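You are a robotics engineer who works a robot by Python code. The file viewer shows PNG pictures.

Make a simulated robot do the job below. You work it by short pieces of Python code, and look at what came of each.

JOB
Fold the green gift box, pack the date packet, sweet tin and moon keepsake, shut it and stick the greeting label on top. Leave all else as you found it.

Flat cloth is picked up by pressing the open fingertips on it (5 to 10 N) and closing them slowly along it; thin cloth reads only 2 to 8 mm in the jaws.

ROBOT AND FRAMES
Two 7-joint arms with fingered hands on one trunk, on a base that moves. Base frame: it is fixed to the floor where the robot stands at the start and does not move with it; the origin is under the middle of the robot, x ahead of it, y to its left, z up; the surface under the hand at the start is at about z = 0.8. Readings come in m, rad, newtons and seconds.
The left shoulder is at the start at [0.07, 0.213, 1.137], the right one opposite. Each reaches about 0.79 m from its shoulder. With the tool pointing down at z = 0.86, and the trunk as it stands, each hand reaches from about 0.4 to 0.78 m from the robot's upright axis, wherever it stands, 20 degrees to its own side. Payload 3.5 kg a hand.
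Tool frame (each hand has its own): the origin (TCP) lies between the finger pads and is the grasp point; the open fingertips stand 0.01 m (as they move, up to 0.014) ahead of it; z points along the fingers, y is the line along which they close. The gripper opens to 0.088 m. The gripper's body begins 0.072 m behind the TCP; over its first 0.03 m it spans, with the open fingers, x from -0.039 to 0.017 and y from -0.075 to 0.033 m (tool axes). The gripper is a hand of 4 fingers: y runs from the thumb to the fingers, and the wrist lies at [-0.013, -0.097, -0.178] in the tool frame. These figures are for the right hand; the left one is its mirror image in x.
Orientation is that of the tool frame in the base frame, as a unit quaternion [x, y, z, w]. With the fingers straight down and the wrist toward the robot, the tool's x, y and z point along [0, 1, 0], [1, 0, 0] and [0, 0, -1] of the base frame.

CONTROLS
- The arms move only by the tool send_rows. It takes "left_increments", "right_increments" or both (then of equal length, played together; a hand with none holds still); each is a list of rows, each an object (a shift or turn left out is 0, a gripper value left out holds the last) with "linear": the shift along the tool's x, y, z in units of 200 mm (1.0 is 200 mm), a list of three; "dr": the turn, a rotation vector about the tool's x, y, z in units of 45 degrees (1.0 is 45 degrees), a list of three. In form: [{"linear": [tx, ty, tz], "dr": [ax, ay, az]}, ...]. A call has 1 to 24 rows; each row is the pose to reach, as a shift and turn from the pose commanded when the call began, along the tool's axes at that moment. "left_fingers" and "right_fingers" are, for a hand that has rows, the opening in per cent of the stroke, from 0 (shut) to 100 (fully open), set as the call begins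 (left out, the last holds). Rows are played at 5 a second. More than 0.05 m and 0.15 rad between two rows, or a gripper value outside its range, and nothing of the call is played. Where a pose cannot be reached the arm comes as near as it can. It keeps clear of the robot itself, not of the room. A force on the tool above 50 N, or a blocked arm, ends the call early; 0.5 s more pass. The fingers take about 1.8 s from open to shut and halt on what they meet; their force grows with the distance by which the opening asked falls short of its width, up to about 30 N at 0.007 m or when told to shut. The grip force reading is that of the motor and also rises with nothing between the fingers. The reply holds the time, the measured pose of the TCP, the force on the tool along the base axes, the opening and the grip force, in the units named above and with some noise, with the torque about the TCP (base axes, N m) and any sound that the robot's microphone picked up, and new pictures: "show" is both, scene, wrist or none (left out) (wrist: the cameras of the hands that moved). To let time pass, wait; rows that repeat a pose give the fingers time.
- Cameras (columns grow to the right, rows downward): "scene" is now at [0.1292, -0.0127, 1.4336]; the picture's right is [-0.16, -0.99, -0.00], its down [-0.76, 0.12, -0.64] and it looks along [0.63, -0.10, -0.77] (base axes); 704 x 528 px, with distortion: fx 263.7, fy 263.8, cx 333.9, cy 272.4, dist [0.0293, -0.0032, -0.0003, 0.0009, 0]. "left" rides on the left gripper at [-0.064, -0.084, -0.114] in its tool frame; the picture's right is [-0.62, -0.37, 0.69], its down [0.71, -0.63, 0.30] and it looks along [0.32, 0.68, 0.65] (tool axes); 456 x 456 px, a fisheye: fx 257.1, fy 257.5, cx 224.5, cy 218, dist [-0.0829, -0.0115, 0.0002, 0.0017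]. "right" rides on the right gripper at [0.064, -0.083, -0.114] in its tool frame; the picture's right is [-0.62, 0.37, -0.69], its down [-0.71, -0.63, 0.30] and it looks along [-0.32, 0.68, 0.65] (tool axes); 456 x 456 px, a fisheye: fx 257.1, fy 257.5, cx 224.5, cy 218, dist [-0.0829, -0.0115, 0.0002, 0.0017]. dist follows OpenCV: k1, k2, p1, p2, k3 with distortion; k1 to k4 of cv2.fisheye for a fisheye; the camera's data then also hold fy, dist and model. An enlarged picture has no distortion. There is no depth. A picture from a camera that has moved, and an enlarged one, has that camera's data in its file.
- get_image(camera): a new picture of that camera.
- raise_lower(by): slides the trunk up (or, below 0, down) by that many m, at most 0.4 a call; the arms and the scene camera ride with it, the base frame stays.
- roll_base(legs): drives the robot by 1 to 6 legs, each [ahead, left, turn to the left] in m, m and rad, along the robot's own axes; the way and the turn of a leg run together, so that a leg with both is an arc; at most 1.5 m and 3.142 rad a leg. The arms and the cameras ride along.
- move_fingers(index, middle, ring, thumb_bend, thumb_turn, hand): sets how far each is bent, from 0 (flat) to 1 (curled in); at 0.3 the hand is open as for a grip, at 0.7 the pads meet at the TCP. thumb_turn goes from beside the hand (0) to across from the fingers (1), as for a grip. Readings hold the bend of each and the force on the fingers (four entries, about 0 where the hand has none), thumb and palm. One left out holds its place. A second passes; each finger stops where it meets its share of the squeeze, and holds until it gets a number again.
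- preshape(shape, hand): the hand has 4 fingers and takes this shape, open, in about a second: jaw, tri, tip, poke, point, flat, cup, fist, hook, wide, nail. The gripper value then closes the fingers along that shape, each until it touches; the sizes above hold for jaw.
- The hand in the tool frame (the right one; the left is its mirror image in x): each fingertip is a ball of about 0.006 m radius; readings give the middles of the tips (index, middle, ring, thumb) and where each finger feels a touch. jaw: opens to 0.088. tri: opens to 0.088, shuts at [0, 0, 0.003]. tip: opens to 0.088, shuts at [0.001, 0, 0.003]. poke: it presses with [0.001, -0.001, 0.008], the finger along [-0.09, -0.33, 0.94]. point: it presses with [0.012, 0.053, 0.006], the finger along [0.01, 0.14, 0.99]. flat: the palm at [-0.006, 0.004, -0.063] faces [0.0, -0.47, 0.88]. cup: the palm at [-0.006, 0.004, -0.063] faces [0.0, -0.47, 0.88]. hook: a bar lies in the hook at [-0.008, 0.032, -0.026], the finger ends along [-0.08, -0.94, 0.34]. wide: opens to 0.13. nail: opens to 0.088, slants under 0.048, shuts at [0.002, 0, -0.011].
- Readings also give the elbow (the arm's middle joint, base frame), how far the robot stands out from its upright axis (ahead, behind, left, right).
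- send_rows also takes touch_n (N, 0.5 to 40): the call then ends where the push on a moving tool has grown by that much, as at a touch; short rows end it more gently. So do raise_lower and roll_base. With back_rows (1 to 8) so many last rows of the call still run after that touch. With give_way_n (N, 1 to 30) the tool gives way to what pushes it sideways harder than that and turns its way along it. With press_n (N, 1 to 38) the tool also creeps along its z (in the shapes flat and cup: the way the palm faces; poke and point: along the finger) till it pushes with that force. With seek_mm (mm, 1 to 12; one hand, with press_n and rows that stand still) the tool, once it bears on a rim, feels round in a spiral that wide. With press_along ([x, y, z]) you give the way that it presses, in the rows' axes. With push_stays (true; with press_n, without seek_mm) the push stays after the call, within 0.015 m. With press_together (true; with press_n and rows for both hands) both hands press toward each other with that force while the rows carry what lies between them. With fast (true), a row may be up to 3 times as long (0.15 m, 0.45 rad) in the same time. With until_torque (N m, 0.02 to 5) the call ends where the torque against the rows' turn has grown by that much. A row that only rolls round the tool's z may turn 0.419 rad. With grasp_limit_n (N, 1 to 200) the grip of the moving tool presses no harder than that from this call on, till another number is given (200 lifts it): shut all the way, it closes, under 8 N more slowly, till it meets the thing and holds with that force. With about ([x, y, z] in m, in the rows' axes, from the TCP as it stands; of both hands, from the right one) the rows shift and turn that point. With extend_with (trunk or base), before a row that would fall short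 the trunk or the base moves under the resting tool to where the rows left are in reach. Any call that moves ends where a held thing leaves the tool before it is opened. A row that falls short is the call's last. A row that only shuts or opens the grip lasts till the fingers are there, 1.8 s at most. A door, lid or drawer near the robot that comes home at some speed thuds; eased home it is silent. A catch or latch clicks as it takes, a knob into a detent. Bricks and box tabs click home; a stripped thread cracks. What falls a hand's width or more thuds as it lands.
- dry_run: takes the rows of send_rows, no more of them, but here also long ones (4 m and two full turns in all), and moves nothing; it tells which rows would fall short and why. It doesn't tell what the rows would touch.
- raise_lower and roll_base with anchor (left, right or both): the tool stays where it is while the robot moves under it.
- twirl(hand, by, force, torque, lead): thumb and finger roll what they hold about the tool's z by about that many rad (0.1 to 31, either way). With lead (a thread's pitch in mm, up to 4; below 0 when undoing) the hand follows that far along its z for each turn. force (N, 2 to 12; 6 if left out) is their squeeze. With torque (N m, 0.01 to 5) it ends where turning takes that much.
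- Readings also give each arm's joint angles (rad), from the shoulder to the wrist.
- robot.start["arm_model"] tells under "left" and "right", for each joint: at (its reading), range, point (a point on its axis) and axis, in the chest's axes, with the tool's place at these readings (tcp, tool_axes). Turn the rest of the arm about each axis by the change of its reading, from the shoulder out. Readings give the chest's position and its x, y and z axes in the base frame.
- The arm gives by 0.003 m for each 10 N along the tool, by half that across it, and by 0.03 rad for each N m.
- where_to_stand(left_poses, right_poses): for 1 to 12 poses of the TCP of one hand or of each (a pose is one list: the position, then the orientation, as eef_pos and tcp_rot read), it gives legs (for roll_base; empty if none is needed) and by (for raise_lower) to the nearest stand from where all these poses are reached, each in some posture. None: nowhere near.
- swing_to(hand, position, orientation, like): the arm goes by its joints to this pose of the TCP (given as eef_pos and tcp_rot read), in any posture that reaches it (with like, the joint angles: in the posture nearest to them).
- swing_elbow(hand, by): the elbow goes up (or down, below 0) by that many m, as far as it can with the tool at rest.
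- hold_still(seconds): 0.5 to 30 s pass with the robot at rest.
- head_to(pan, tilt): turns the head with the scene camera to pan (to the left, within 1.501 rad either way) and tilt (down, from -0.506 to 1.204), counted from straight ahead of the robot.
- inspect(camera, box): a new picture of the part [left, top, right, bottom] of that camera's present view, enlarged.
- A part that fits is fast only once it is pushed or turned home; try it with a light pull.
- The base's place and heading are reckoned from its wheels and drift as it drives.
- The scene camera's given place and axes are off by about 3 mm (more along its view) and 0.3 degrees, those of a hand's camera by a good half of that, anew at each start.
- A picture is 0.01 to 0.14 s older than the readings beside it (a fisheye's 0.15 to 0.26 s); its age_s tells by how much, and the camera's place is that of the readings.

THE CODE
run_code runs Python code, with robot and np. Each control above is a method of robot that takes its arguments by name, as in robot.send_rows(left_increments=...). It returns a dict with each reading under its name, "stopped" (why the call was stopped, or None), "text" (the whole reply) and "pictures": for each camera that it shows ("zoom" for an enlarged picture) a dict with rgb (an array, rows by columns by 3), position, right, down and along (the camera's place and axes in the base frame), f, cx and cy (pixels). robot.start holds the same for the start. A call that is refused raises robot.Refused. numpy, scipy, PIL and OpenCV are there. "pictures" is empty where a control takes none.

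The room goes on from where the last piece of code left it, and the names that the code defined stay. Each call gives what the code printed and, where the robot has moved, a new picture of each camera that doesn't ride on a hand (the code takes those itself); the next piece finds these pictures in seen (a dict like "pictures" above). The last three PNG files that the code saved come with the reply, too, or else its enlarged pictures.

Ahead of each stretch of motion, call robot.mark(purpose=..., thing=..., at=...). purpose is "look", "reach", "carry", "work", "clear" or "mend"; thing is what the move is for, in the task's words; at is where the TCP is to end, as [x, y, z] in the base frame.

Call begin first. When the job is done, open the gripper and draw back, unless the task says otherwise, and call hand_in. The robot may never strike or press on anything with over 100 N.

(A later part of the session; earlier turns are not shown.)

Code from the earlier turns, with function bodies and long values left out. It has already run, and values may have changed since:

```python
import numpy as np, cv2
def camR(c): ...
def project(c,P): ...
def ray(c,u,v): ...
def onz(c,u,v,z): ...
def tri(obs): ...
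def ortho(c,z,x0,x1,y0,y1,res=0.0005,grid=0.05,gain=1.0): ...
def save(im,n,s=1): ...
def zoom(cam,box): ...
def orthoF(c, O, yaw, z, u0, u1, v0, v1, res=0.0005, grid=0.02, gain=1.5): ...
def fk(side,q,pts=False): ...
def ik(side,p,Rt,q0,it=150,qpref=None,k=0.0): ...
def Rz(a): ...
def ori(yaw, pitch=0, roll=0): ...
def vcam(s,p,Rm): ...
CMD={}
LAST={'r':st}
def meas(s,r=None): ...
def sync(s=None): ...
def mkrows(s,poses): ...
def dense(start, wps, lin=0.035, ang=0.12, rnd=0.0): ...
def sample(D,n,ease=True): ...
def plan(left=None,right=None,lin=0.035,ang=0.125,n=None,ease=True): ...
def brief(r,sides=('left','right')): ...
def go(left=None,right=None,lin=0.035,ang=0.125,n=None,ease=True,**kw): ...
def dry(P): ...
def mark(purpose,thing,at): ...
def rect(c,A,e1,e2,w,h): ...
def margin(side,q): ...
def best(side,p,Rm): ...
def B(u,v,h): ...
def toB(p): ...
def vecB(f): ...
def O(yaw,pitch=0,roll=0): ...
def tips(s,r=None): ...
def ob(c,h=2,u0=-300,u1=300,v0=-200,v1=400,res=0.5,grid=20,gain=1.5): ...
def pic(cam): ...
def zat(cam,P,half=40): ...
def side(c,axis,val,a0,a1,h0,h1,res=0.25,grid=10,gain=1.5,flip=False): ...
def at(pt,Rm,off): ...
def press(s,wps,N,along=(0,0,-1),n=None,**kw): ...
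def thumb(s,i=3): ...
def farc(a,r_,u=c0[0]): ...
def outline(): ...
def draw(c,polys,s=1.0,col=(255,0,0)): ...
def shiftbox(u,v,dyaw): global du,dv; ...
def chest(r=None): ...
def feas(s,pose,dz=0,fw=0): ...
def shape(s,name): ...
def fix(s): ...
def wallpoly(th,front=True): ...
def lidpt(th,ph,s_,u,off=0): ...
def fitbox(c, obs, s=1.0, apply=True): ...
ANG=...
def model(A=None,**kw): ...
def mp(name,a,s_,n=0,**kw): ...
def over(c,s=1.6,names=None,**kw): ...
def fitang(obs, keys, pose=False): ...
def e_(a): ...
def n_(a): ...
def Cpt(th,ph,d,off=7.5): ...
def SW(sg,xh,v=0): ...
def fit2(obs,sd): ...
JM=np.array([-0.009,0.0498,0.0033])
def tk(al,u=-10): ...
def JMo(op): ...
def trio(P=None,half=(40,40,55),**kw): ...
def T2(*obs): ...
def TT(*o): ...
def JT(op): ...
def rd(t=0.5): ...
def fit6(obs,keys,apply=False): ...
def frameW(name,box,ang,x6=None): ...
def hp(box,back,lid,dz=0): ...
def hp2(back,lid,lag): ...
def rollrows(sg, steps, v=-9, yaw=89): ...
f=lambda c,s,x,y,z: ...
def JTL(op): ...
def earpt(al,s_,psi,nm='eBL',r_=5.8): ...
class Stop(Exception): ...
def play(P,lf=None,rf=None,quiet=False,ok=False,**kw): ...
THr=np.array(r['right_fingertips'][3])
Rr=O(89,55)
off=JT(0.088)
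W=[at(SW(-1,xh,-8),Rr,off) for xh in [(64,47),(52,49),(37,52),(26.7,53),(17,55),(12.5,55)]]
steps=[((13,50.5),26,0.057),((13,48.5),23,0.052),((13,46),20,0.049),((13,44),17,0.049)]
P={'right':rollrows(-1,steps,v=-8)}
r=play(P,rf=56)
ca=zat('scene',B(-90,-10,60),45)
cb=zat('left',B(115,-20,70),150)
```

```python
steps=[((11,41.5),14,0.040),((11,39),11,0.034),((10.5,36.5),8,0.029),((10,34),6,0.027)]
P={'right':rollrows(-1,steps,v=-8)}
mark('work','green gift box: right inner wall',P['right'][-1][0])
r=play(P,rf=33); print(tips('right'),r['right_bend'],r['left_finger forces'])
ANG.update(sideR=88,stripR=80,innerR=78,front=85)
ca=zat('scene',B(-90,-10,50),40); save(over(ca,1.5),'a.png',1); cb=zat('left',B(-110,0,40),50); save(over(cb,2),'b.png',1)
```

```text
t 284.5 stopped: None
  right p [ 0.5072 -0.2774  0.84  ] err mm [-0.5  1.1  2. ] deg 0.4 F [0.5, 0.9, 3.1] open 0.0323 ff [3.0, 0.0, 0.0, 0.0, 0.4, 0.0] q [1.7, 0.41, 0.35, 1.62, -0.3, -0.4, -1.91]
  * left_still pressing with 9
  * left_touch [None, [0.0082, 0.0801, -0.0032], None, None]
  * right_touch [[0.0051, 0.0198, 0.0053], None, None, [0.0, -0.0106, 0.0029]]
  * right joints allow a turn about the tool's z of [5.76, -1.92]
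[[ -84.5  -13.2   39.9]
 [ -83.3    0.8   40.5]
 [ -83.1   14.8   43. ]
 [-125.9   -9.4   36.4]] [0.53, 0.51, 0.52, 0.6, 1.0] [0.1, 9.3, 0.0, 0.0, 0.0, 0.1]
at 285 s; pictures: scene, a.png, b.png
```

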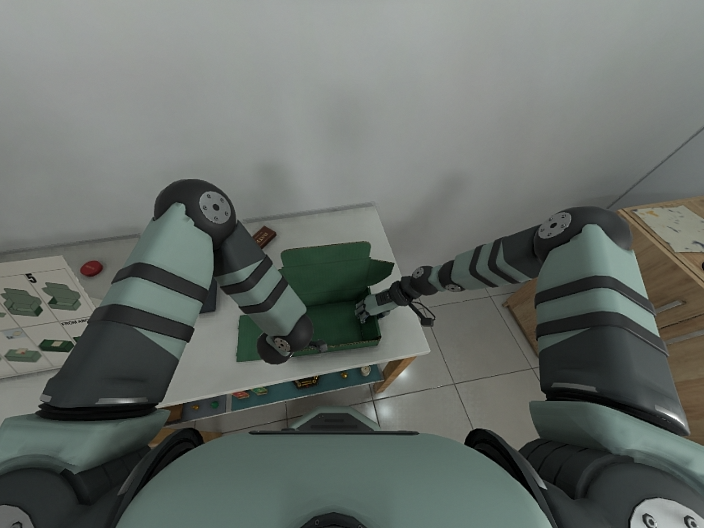

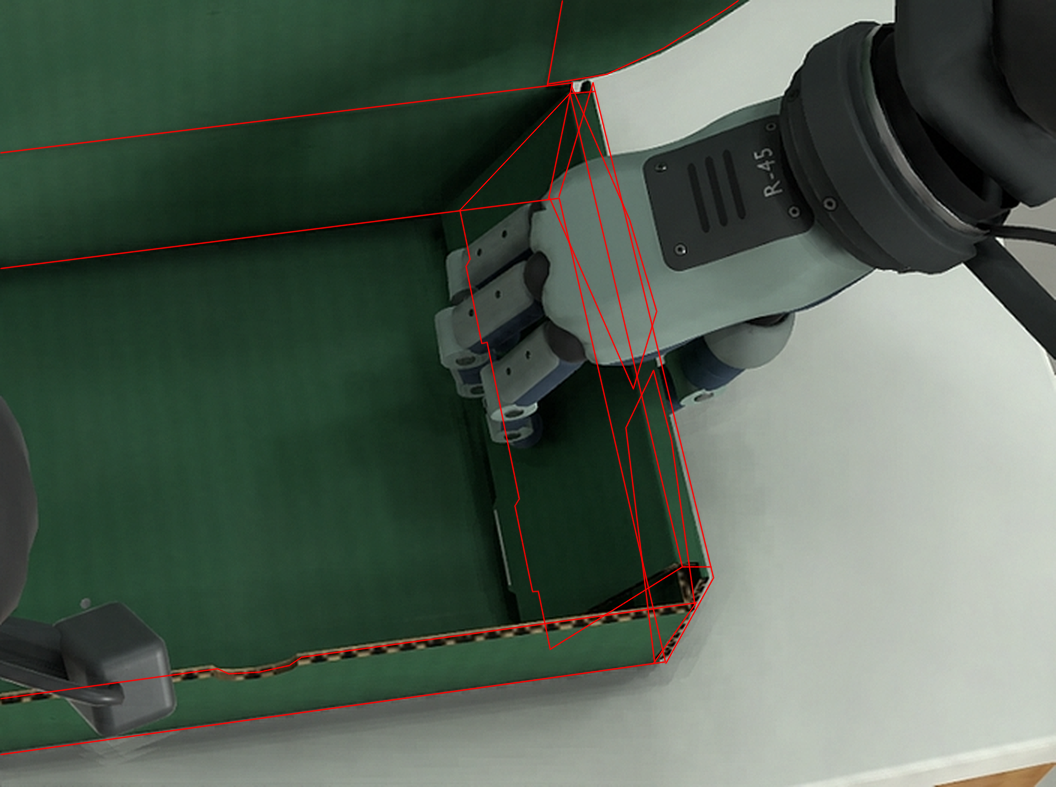

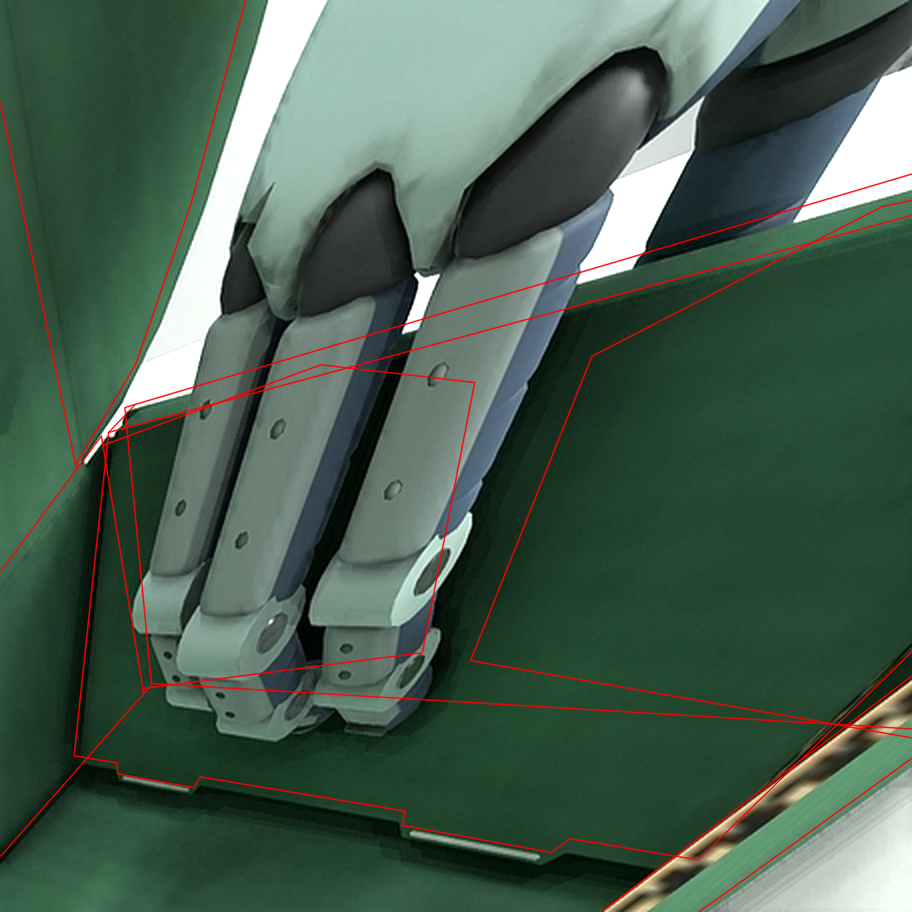

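```python
W=[(SW(-1,(-4,35.5),-8),O(89,1))]
P=plan(right=W,n=4); P['right']+=[P['right'][-1]]*3
mark('work','green gift box: right inner wall',W[-1][0])
r=play(P,rf=0); print(tips('right'),r['right_bend'],r['left_finger forces']); print([l for l in r['text'].split('\n') if 'sound' in l or 'click' in l or 'hear' in l])
ANG.update(sideR=90,stripR=90,innerR=90,front=86)
ca=zat('scene',B(-90,-10,50),40); save(over(ca,1.5),'a.png',1); cb=zat('left',B(-110,0,40),50); save(cb['rgb'],'b.png',2)
```

```text
t 287.1 stopped: None
  right p [ 0.5062 -0.282   0.8368] err mm [-0.5  1.8  1.3] deg 0.4 F [2.9, 2.5, 1.3] open 0.0152 ff [14.5, 5.6, 2.2, 0.1, 19.4, 0.0] q [1.74, 0.36, 0.33, 1.65, -0.24, -0.35, -1.89]
  * left_mean force [-2.2, 0.69, 8.74]
  * left_still pressing with 9
  * left_touch [None, [0.0088, 0.0807, -0.0045], None, None]
  * right_mean force [0.31, 1.8, 1.33]
  * right_touch [[0.0067, 0.0125, 0.0044], [-0.009, 0.012, 0.0029], [-0.0227, 0.0102, -0.0003], [0.0002, -0.0027, 0.0016]]
  * right joints allow a turn about the tool's z of [5.585, -1.745]
[[ -98.3  -15.    33.8]
 [ -98.5    0.3   34.2]
 [ -99.2   14.8   36.8]
 [-120.4   -8.7   36. ]] [0.62, 0.62, 0.62, 0.66, 1.0] [0.1, 9.9, 0.0, 0.1, 0.1, 0.1]
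[]
at 287 s; pictures: scene, a.png, b.png
```

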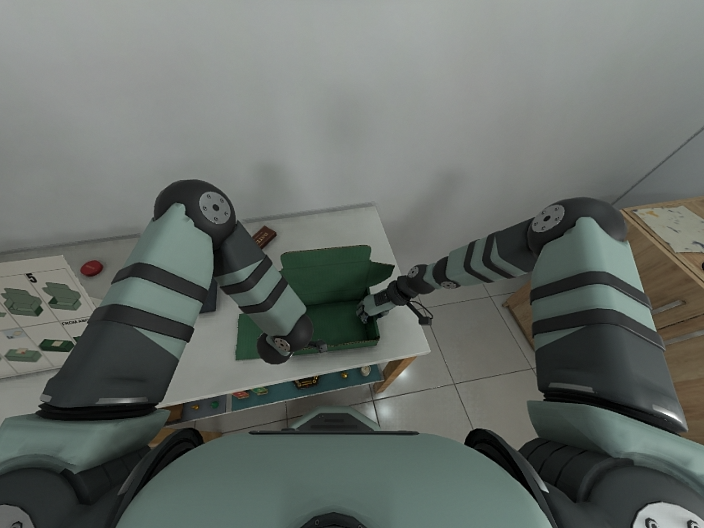

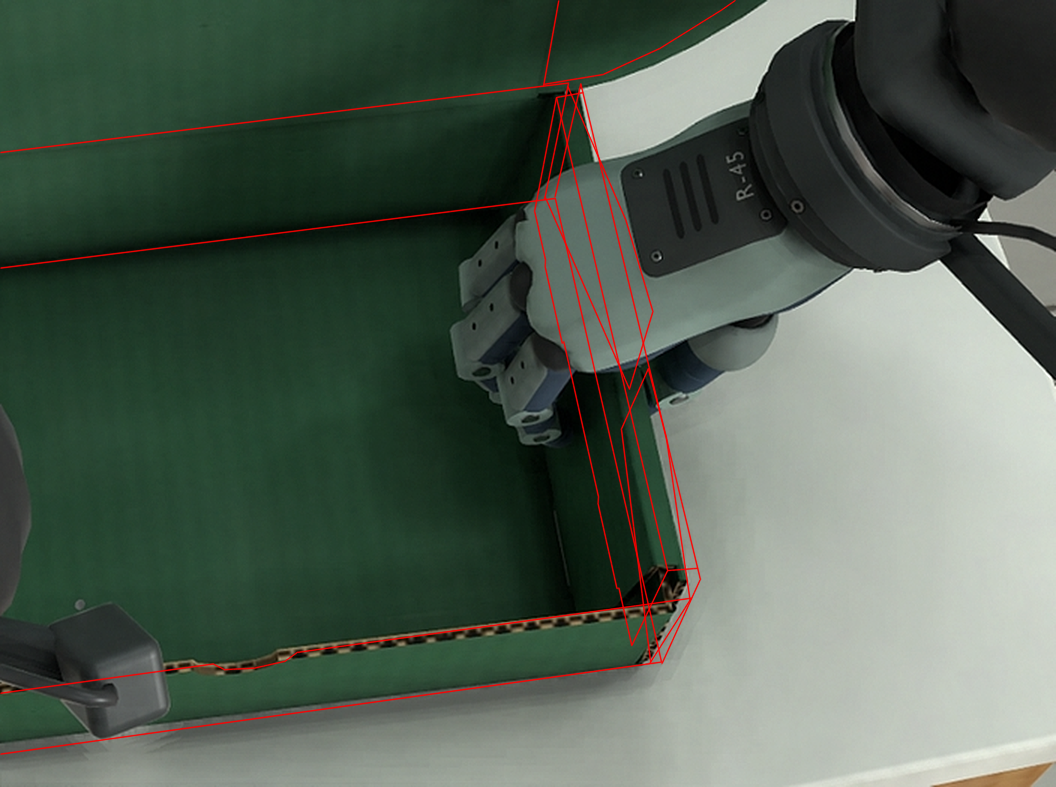

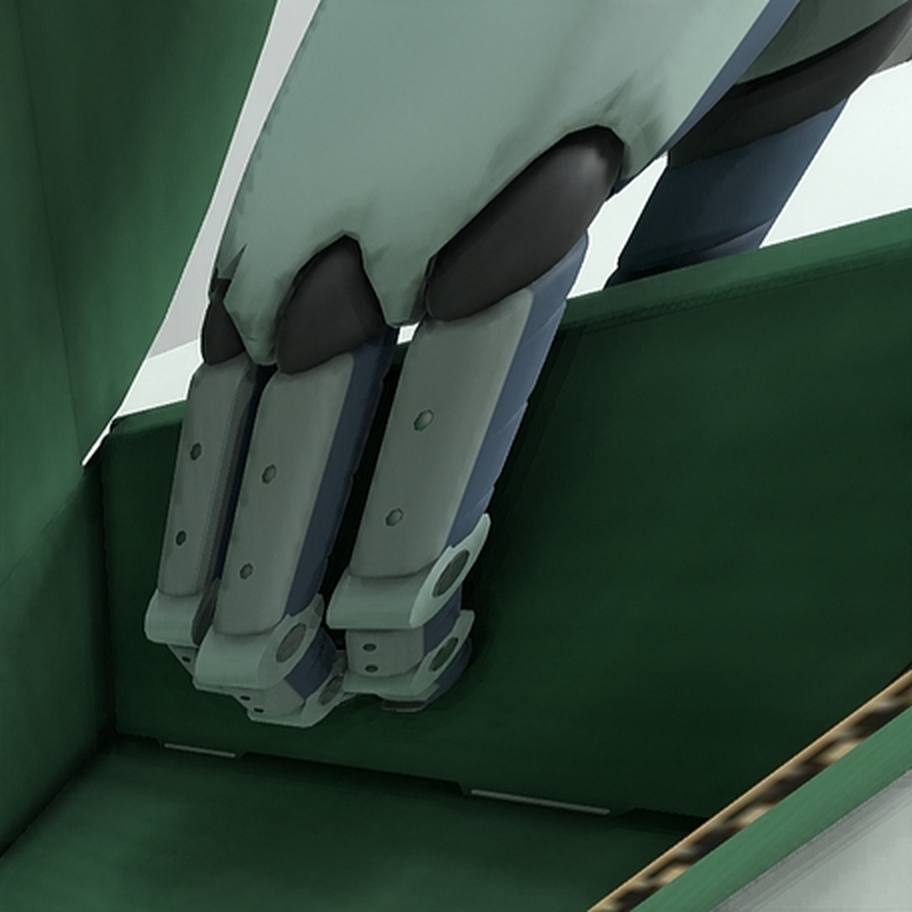

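```python
print(r['text'][-500:])
print(T2((ca,1.5,555,510),(cb,2,472,791)),T2((ca,1.5,567,582),(cb,2,609,812)))
c1=zat('scene',B(-105,-50,30),17); c2=zat('left',B(-105,0,5),32)
def br(c,g=2.2): return np.clip(255*(c['rgb']/255.)**(1/1.5)*g/1.6,0,255).astype(np.uint8)
save(br(c1),'a.png',1.5); save(br(c2),'b.png',2)
c3=zat('right',B(-115,-75,50),70); save(c3['rgb'],'c.png',2)
```

```text
[0.0002, -0.0027, 0.0016]]
right_joint angles: [1.735, 0.361, 0.333, 1.651, -0.241, -0.346, -1.892]
right_elbow: [0.3794, -0.4507, 1.2738]
right joints allow a turn about the tool's z of: [5.585, -1.745]
trunk travel left (down, up): [-0.819, 0.021]
robot x, y, heading: [0.1446, -0.0489, -0.325]
stands out: [0.486, 0.265, 0.272, 0.378]
chest position: [0.1491, -0.0496, 1.2546]
chest axes: [[0.9483, -0.3173, -0.0017], [0.3173, 0.9483, 0.0005], [0.0015, -0.001, 1.0]]
head pan, tilt: [0.002, 1.002]
(array([-98.3, -27.5,   0.8]), [0.0013, 0.0013]) (array([-96.8, -50.4,   2.7]), [0.0017, 0.0017])
at 287 s; pictures: a.png, b.png, c.png
```

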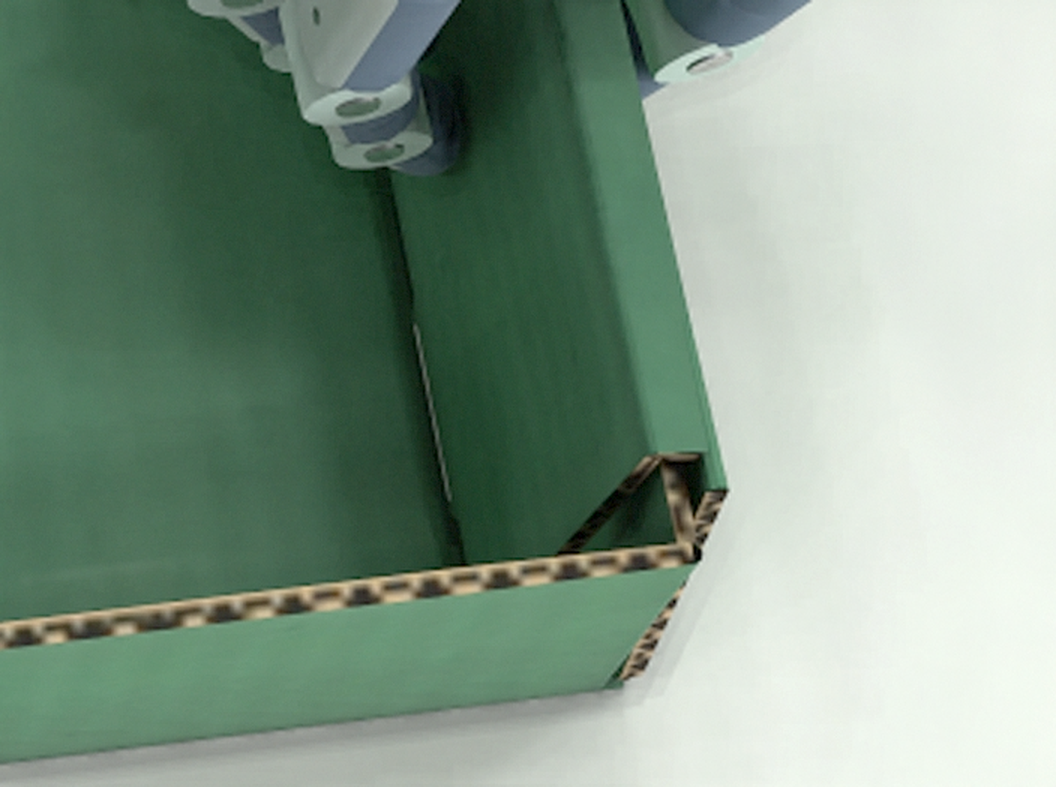

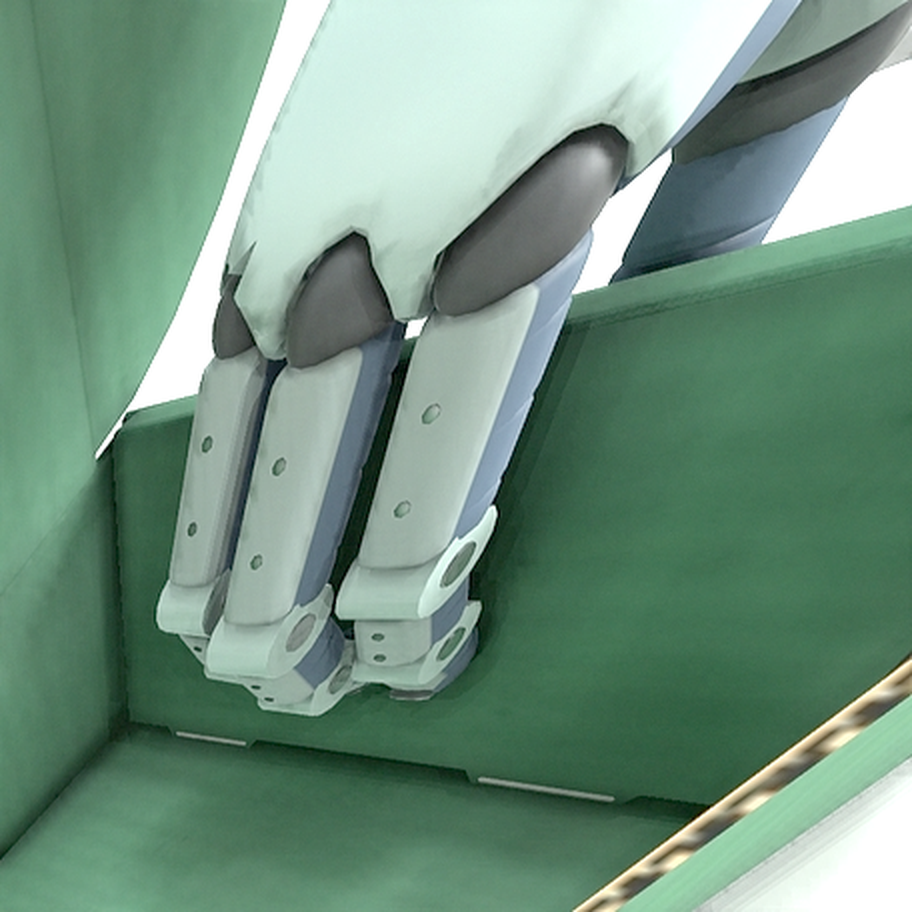

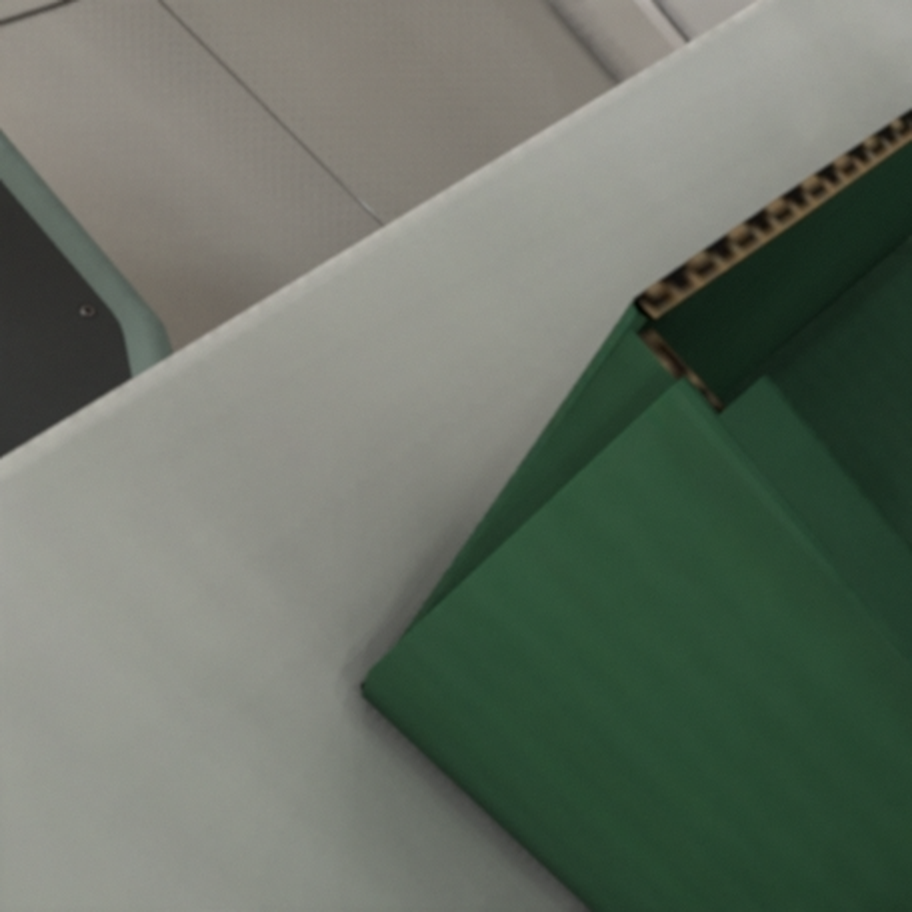

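```python
print('inner hinge front',T2((c1,1.5,660,459),(c3,2,765,378)))
print('strip outer front',T2((c1,1.5,701,456),(c3,2,719,411)))
print('outer top front',T2((c1,1.5,722,492),(c3,2,682,380)))
print('front wall top',T2((c1,1.5,692,556),(c3,2,640,303)))
print('base corner',T2((c1,1.5,626,682),(c3,2,365,690)))
print('tab',T2((c1,1.5,415,327),(c2,2,479,779)),T2((c1,1.5,451,499),(c2,2,614,799)))
print('on z=4',toB(f(c1,1.5,415,327,0.804)).round(1),toB(f(c1,1.5,451,499,0.804)).round(1), 'corner on table',toB(f(c1,1.5,626,682,0.802)).round(1),toB(f(c3,2,365,690,0.802)).round(1))
```

```text
inner hinge front (array([-108.4,  -72.4,   77. ]), [0.0002, 0.0002])
strip outer front (array([-113.5,  -72.5,   75.1]), [0.0007, 0.0007])
outer top front (array([-114.9,  -76.7,   75.2]), [0.0004, 0.0004])
front wall top (array([-110.3,  -83.3,   73.7]), [0.0008, 0.0008])
base corner (array([-114.3,  -75.2,    1.2]), [0.0005, 0.0005])
tab (array([-97.9, -28. ,   1.2]), [0.0009, 0.0009]) (array([-97.6, -50.7,   1.5]), [0.0011, 0.0011])
on z=4 [-97.3 -28.    4. ] [-97.2 -50.3   4. ] corner on table [-114.  -75.    2.] [-115.   -75.7    2. ]
at 287 s; pictures: none, as the robot has not moved
```

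```python
def snd(r): 
    return {k:v for k,v in r.items() if 'sound' in k or 'heard' in k or 'click' in str(v)[:200] and k!='text'}
shiftbox(5.5,0,0)
print(tips('right'))
fix('right'); p,Rm=CMD['right']; print(toB(p))
W=[(SW(-1,(-5.5,19),-8),O(89,1))]
P=plan(right=W,n=3); P['right']=[(p,Rm)]+P['right']
mark('work','green gift box: right inner wall',W[-1][0])
r=play(P,rf=25); print(tips('right'),snd(r))
P={'right':[P['right'][-1]]*5}
r=play(P,rf=0); print(tips('right'),snd(r),r['right_gripper_force'])
c1=zat('scene',B(-110,-50,30),17); c2=zat('left',B(-110,0,5),32)
save(br(c1),'a.png',1.5); save(br(c2),'b.png',2)
```

```text
{'O': array([ 0.53653976, -0.16676383]), 'yaw': np.float64(-10.517463859640017), 'z': 0.8}
[[-103.8  -15.    33.8]
 [-104.     0.3   34.2]
 [-104.7   14.8   36.8]
 [-125.9   -8.7   36. ]]
[-119.58503848   -9.39410612   36.475     ]
t 289.2 stopped: None
  right p [ 0.5071 -0.2784  0.8161] err mm [-0.9 -1.5 -2.9] deg 0.3 F [-0.4, -1.9, -0.4] open 0.0211 ff [1.7, 0.2, 0.0, 0.1, 4.2, 0.0] q [1.68, 0.34, 0.34, 1.6, -0.25, -0.34, -1.89]
  * left_still pressing with 9
  * left_touch [None, [0.0093, 0.0806, -0.0037], None, None]
  * right_touch [[0.0051, 0.0121, 0.0027], None, None, [-0.0006, -0.0058, 0.002]]
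  * right joints allow a turn about the tool's z of [1.92, -1.745]
[[-9.920e+01 -1.290e+01  1.320e+01]
 [-9.800e+01  1.000e-01  1.380e+01]
 [-9.820e+01  1.450e+01  1.550e+01]
 [-1.262e+02 -9.800e+00  1.490e+01]] {}
t 291.3 stopped: None
  right p [ 0.5075 -0.2776  0.8166] err mm [-0.5 -0.7 -2.4] deg 0.4 F [1.1, 1.8, 0.3] open 0.0118 ff [16.3, 5.4, 2.5, 0.0, 22.8, 0.0] q [1.67, 0.34, 0.34, 1.6, -0.25, -0.33, -1.89]
  * left_mean force [-0.68, 0.5, 7.97]
  * left_still pressing with 9
  * left_touch [None, [0.0089, 0.0802, -0.0043], None, None]
  * right_mean force [-0.27, -0.73, 0.01]
  * right_touch [[0.0083, 0.0076, 0.0022], [-0.0079, 0.0083, 0.0016], [-0.0222, 0.0082, -0.0004], [0.0022, -0.0014, 0.0]]
  * right joints allow a turn about the tool's z of [1.92, -1.745]
[[-103.4  -17.5   15.1]
 [-102.5    1.    15.1]
 [-102.9   15.5   16.4]
 [-119.    -9.9   16.1]] {} 29.9
at 291 s; pictures: scene, a.png, b.png
```

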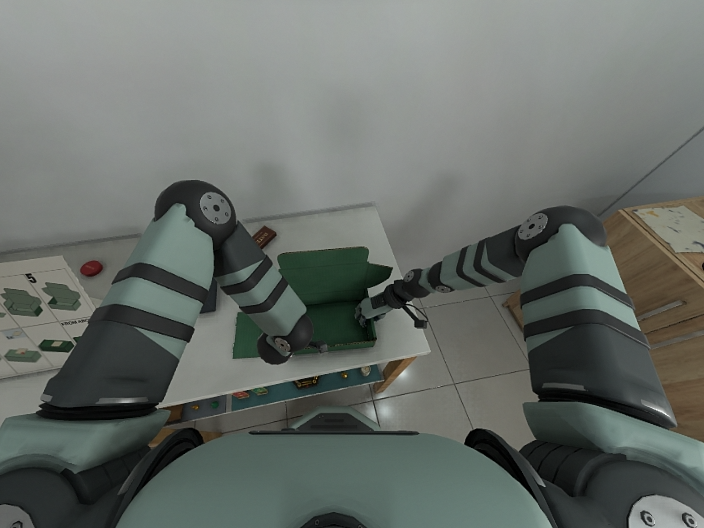

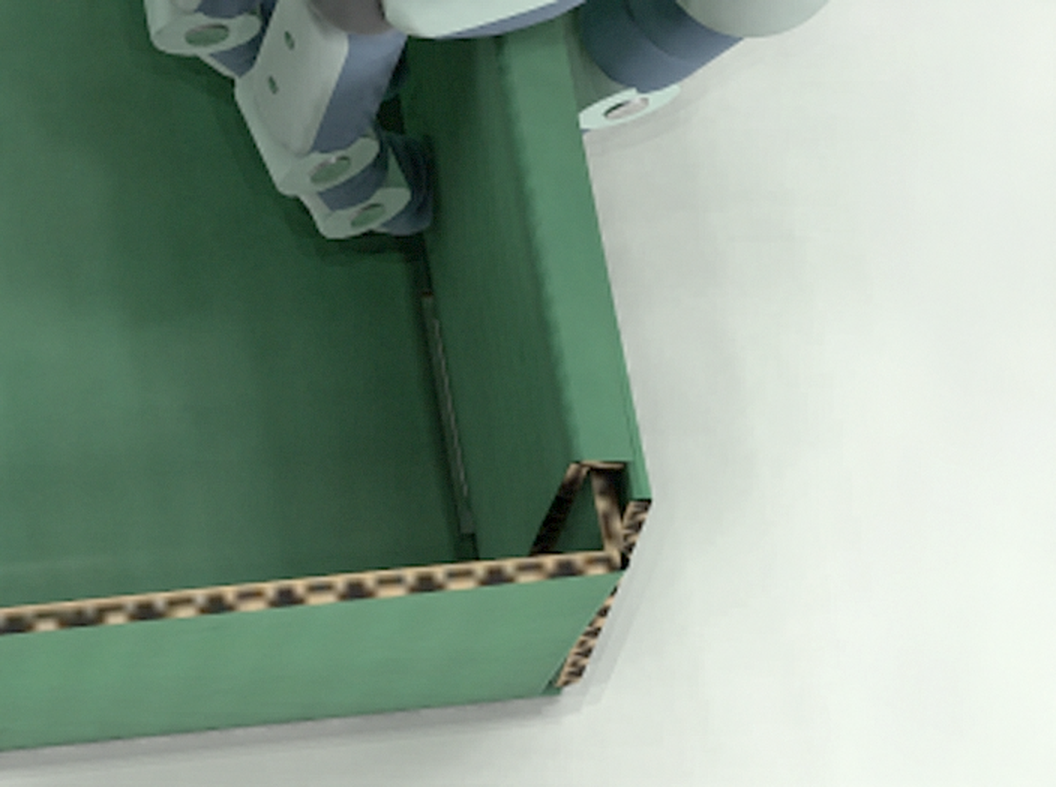

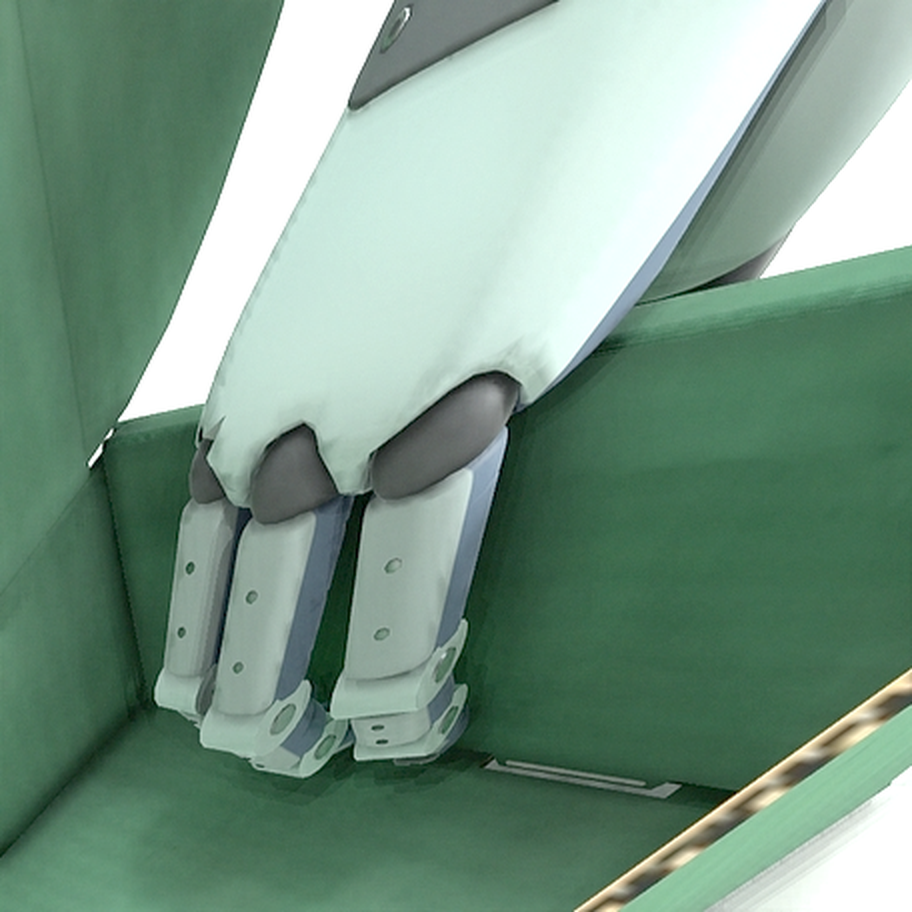

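```python
shiftbox(6,0,0)
mark('work','green gift box: right wall top',meas('right')[0]-np.array([0,0,0.004]))
r=robot.send_rows(right_increments=[{'linear':[0,0,0]}]*6,press_n=22,press_along=(meas('right')[1].T@np.array([0,0,-1.])).tolist()); LAST['r']=r; sync('right'); brief(r); print(tips('right'),tips('left'),snd(r))
c1=zat('scene',B(-110,-50,30),17); c2=zat('left',B(-110,0,5),32)
save(br(c1),'a.png',1.5); save(br(c2),'b.png',2)
```

```text
{'O': array([ 0.53763497, -0.16086463]), 'yaw': np.float64(-10.517463859640017), 'z': 0.8}
t 292.6 stopped: None
  left p [ 0.5238 -0.0612  0.8697] err mm [ 1.   0.6 -3.3] deg 0.4 F [-0.6, 0.3, 7.0] open 0.1099 ff [0.0, 8.2, 0.1, 0.0, 0.0, 0.0] q [1.77, -0.07, 0.63, 2.22, 1.1, 0.78, 0.86]
  right p [ 0.5052 -0.2763  0.8139] err mm [0. 0. 0.] deg 0.0 F [-4.4, -1.2, 23.0] open 0.0137 ff [15.3, 7.3, 3.5, 0.0, 29.4, 1.2] q [1.66, 0.34, 0.34, 1.57, -0.26, -0.35, -1.9]
  * left_mean force [0.01, 0.23, 7.78]
  * left_still pressing with 9
  * left_touch [None, [0.0092, 0.0823, -0.0045], None, None]
  * right_mean force [-2.28, -1.14, 16.69]
  * right_touch [[0.0025, 0.0078, 0.0018], [-0.0093, 0.0075, 0.0003], [-0.0225, 0.0081, -0.0006], [0.0012, -0.0013, -0.0002]]
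  * right joints allow a turn about the tool's z of [1.92, -1.745]
[[-108.1  -13.1   12.5]
 [-108.5   -1.5   14. ]
 [-108.6   11.5   15.1]
 [-124.1  -12.6   14. ]] [[ 89.9  36.2  74.3]
 [105.8  48.4  74.5]
 [122.   38.5  76.6]
 [108.8 -86.3  75. ]] {}
at 293 s; pictures: scene, a.png, b.png
```

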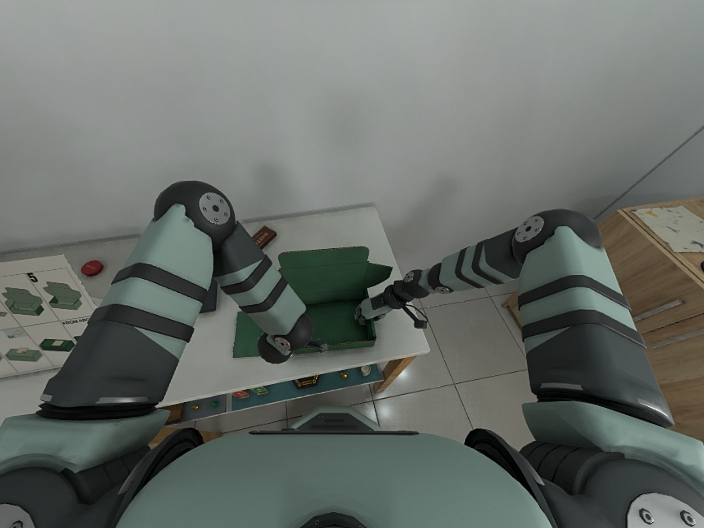

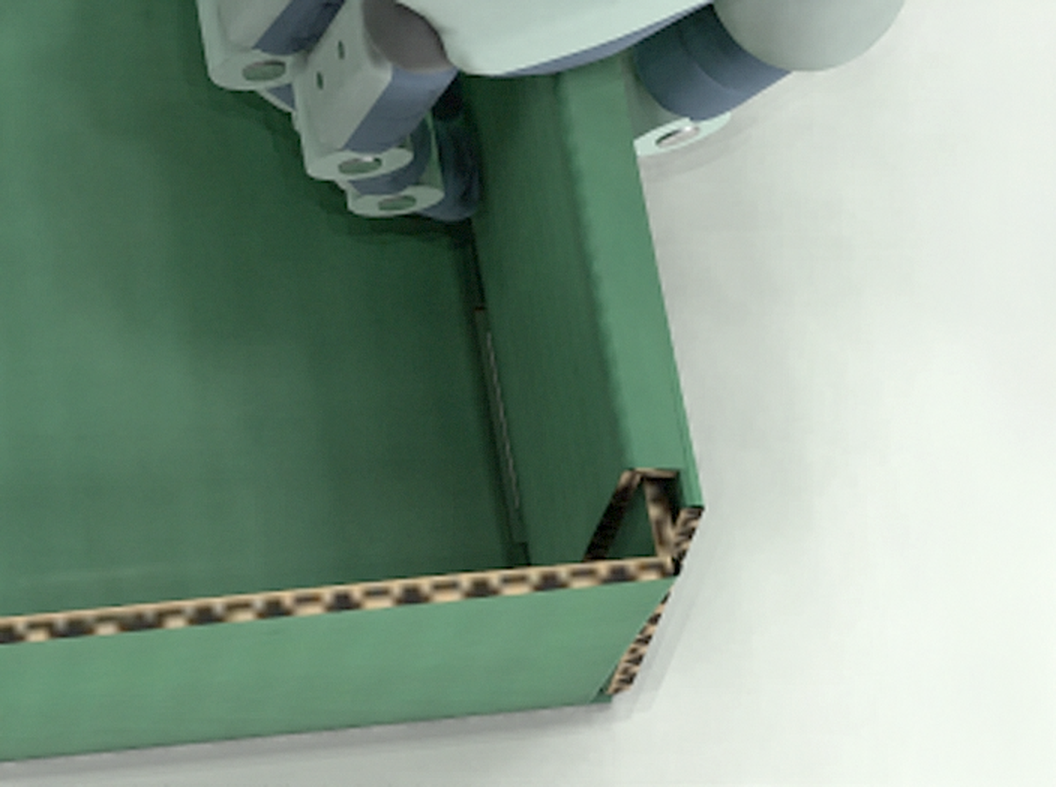

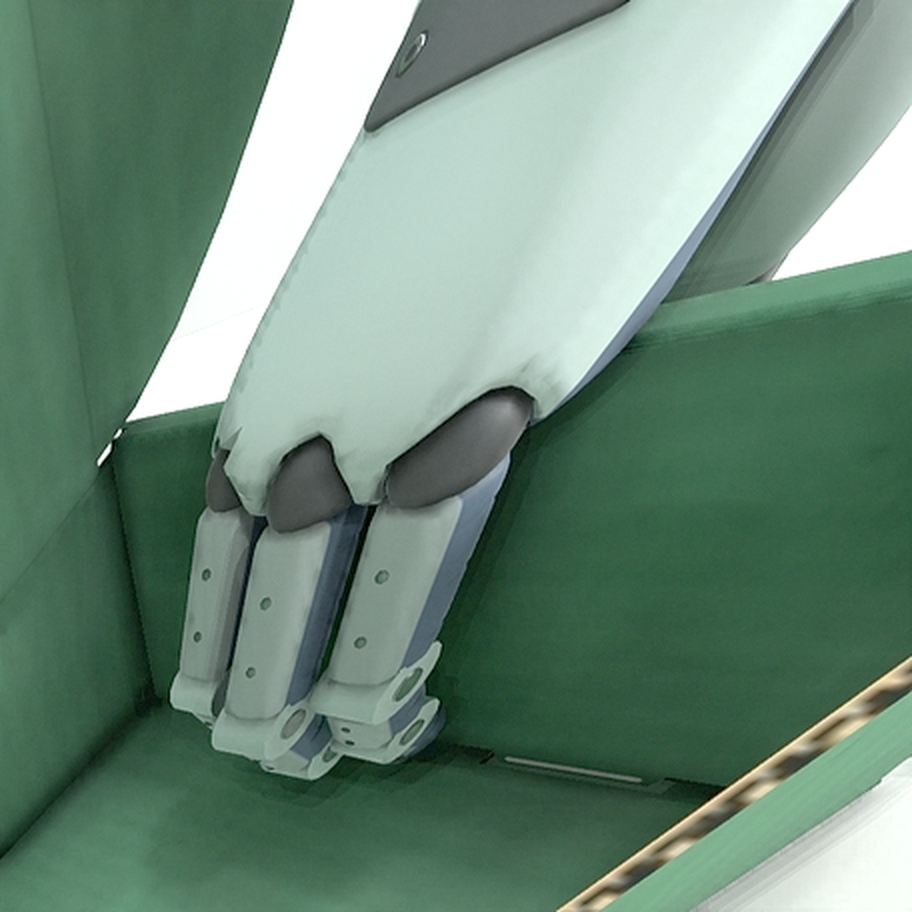

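```python
dn=lambda s:(meas(s)[1].T@np.array([0,0,-1.])).tolist()
mark('work','green gift box: front wall',meas('left')[0])
r=robot.move_fingers(thumb_bend=0.42,thumb_turn=1.0,hand='left'); LAST['r']=r; brief(r); print(tips('left'),snd(r))
mark('work','green gift box: right wall top',meas('right')[0]-np.array([0,0,0.002]))
r=robot.send_rows(right_increments=[{'linear':[0,0,0]}]*6,press_n=28,press_along=dn('right'),grasp_limit_n=12); LAST['r']=r; sync('right'); brief(r); print(tips('right'),tips('left'),snd(r))
c1=zat('scene',B(-110,-50,30),17); c2=zat('left',B(-110,0,5),32)
save(br(c1),'a.png',1.5); save(br(c2),'b.png',2)
```

```text
t 293.7 stopped: None
  left p [ 0.5227 -0.0597  0.8692] err mm [-0.1  2.1 -3.8] deg 0.4 F [-1.1, 0.9, 8.7] open 0.1 ff [0.0, 8.5, 0.0, 0.0, 1.0, 0.1] q [1.77, -0.07, 0.63, 2.22, 1.1, 0.78, 0.86]
  right p [ 0.5053 -0.2764  0.8139] err mm [ 0.1 -0.1  0. ] deg 0.0 F [-5.1, -1.5, 22.1] open 0.0137 ff [15.0, 7.2, 3.5, 0.0, 29.5, 1.3] q [1.66, 0.34, 0.34, 1.57, -0.26, -0.35, -1.9]
  * left_mean force [-1.1, 1.33, 9.41]
  * left_touch [None, [0.0089, 0.082, -0.0067], None, [0.0008, -0.0391, -0.0051]]
  * right_mean force [-4.36, -2.03, 21.85]
  * right_touch [[0.0031, 0.0082, 0.002], [-0.0095, 0.008, 0.001], [-0.0226, 0.0083, -0.0004], [0.0011, -0.0009, 0.0007]]
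[[ 91.4  34.9  73.7]
 [106.3  46.8  73.5]
 [123.5  37.1  76. ]
 [ 96.2 -80.4  69.9]] {}
t 295.3 stopped: None
  left p [ 0.5224 -0.0593  0.8692] err mm [-0.4  2.5 -3.8] deg 0.4 F [-0.9, 0.9, 7.7] open 0.0997 ff [0.0, 7.3, 0.0, 0.0, 1.2, 0.0] q [1.77, -0.06, 0.63, 2.22, 1.1, 0.78, 0.85]
  right p [ 0.5091 -0.2755  0.8103] err mm [0. 0. 0.] deg 0.0 F [-3.8, -2.2, 29.3] open 0.0155 ff [21.1, 1.1, 0.9, 0.0, 11.9, 1.3] q [1.64, 0.33, 0.35, 1.56, -0.27, -0.35, -1.9]
  * left_mean force [-1.95, 1.44, 8.61]
  * left_touch [None, [0.0081, 0.082, -0.0059], None, [-0.0016, -0.0392, -0.0043]]
  * right_mean force [-3.75, -1.89, 24.38]
  * right_touch [[0.0066, 0.0088, 0.0055], [-0.0073, 0.0078, 0.0044], [-0.0226, 0.0058, -0.0005], [0.0006, -0.003, 0.0006]]
  * right joints allow a turn about the tool's z of [1.92, -1.745]
[[-108.4  -12.2    9.9]
 [-106.8    2.6    9.9]
 [-107.1   15.8   10.2]
 [-125.    -7.8    9.5]] [[ 91.7  34.5  73.7]
 [106.7  46.4  73.5]
 [123.9  36.7  76. ]
 [ 95.7 -79.9  70.2]] {}
at 295 s; pictures: scene, a.png, b.png
```

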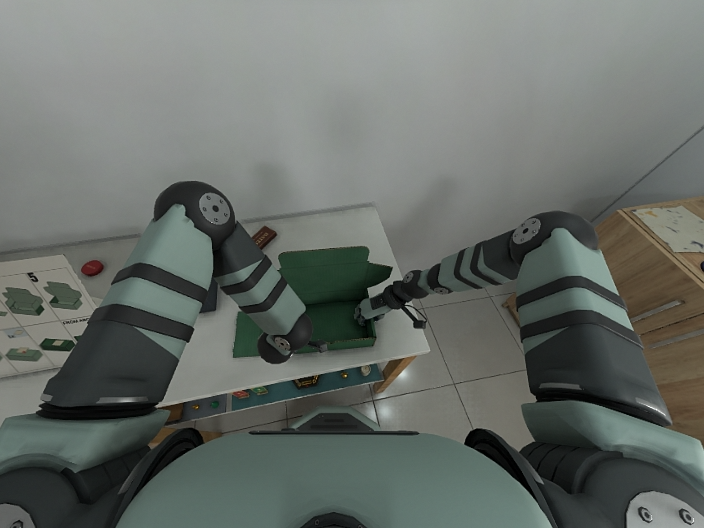

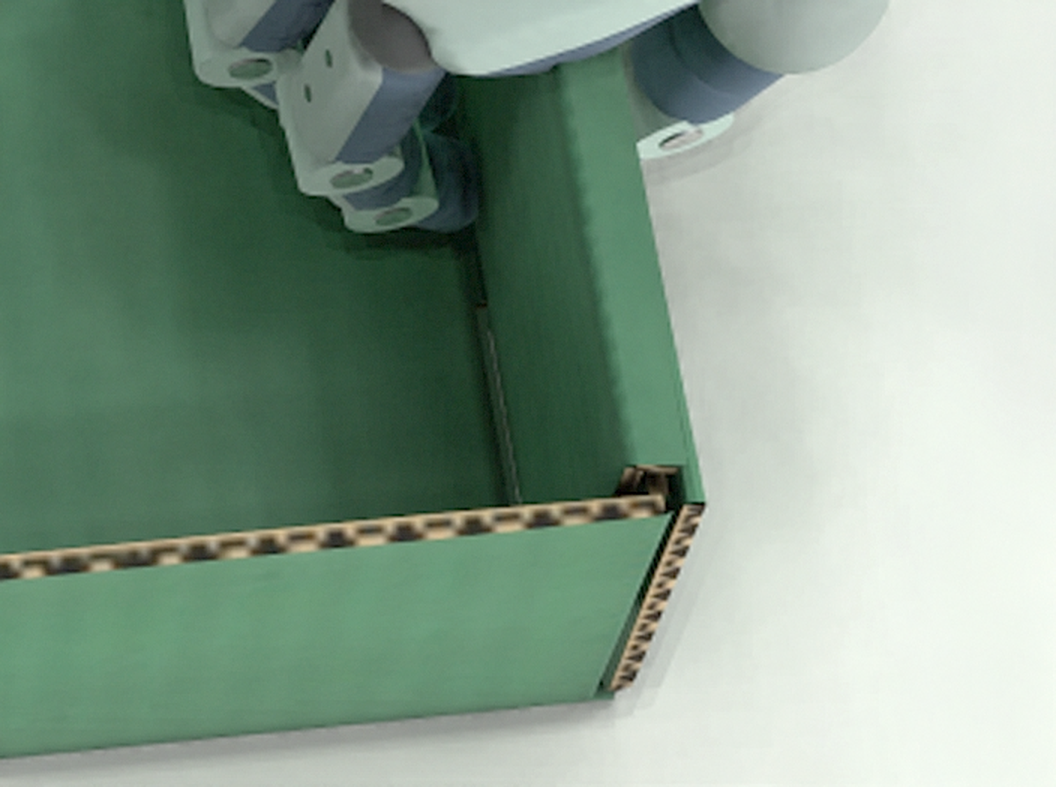

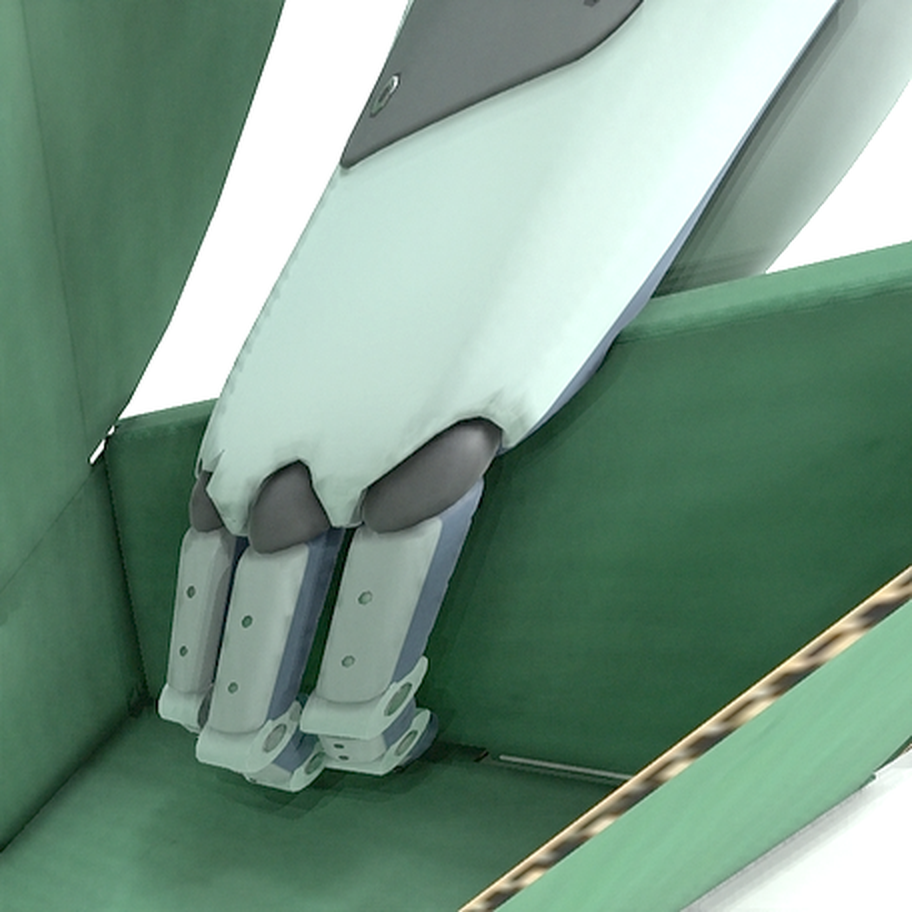

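```python
print([k for k in r.keys()])
def onu(c,s,x,y,u):
    d=ray(c,(x+.5)/s-.5,(y+.5)/s-.5); p=np.array(c['position']); a=toB(p); b=toB(p+d)-a; t=(u-a[0])/b[0]; return (a+t*b).round(1)
c4=zat('left',B(-110,-30,3),12); save(br(c4,2.8),'b.png',2)
c3=zat('right',B(-115,-75,60),50); save(br(c3,1.8),'c.png',2)
c5=zat('scene',B(-110,-35,3),8); save(br(c5,3),'a.png',1.5)
```

```text
['stopped', 'text', 't', 'left_eef_pos', 'left_tcp_rot', 'left_force', 'left_mean force', 'left_ft_torque', 'left_opening', 'left_gripper_force', 'left_shape', 'left_bend', 'left_finger forces', 'left_fingertips', 'left_touch', 'left_joint angles', 'left_elbow', 'right_eef_pos', 'right_tcp_rot', 'right_force', 'right_mean force', 'right_ft_torque', 'right_opening', 'right_gripper_force', 'right_shape', 'right_bend', 'right_finger forces', 'right_fingertips', 'right_touch', 'right_joint angles', 'right_elbow', "right joints allow a turn about the tool's z of", 'trunk travel left (down, up)', 'robot x, y, heading', 'stands out', 'chest position', 'chest axes', 'head pan, tilt', 'pictures']
at 295 s; pictures: b.png, c.png, a.png
```

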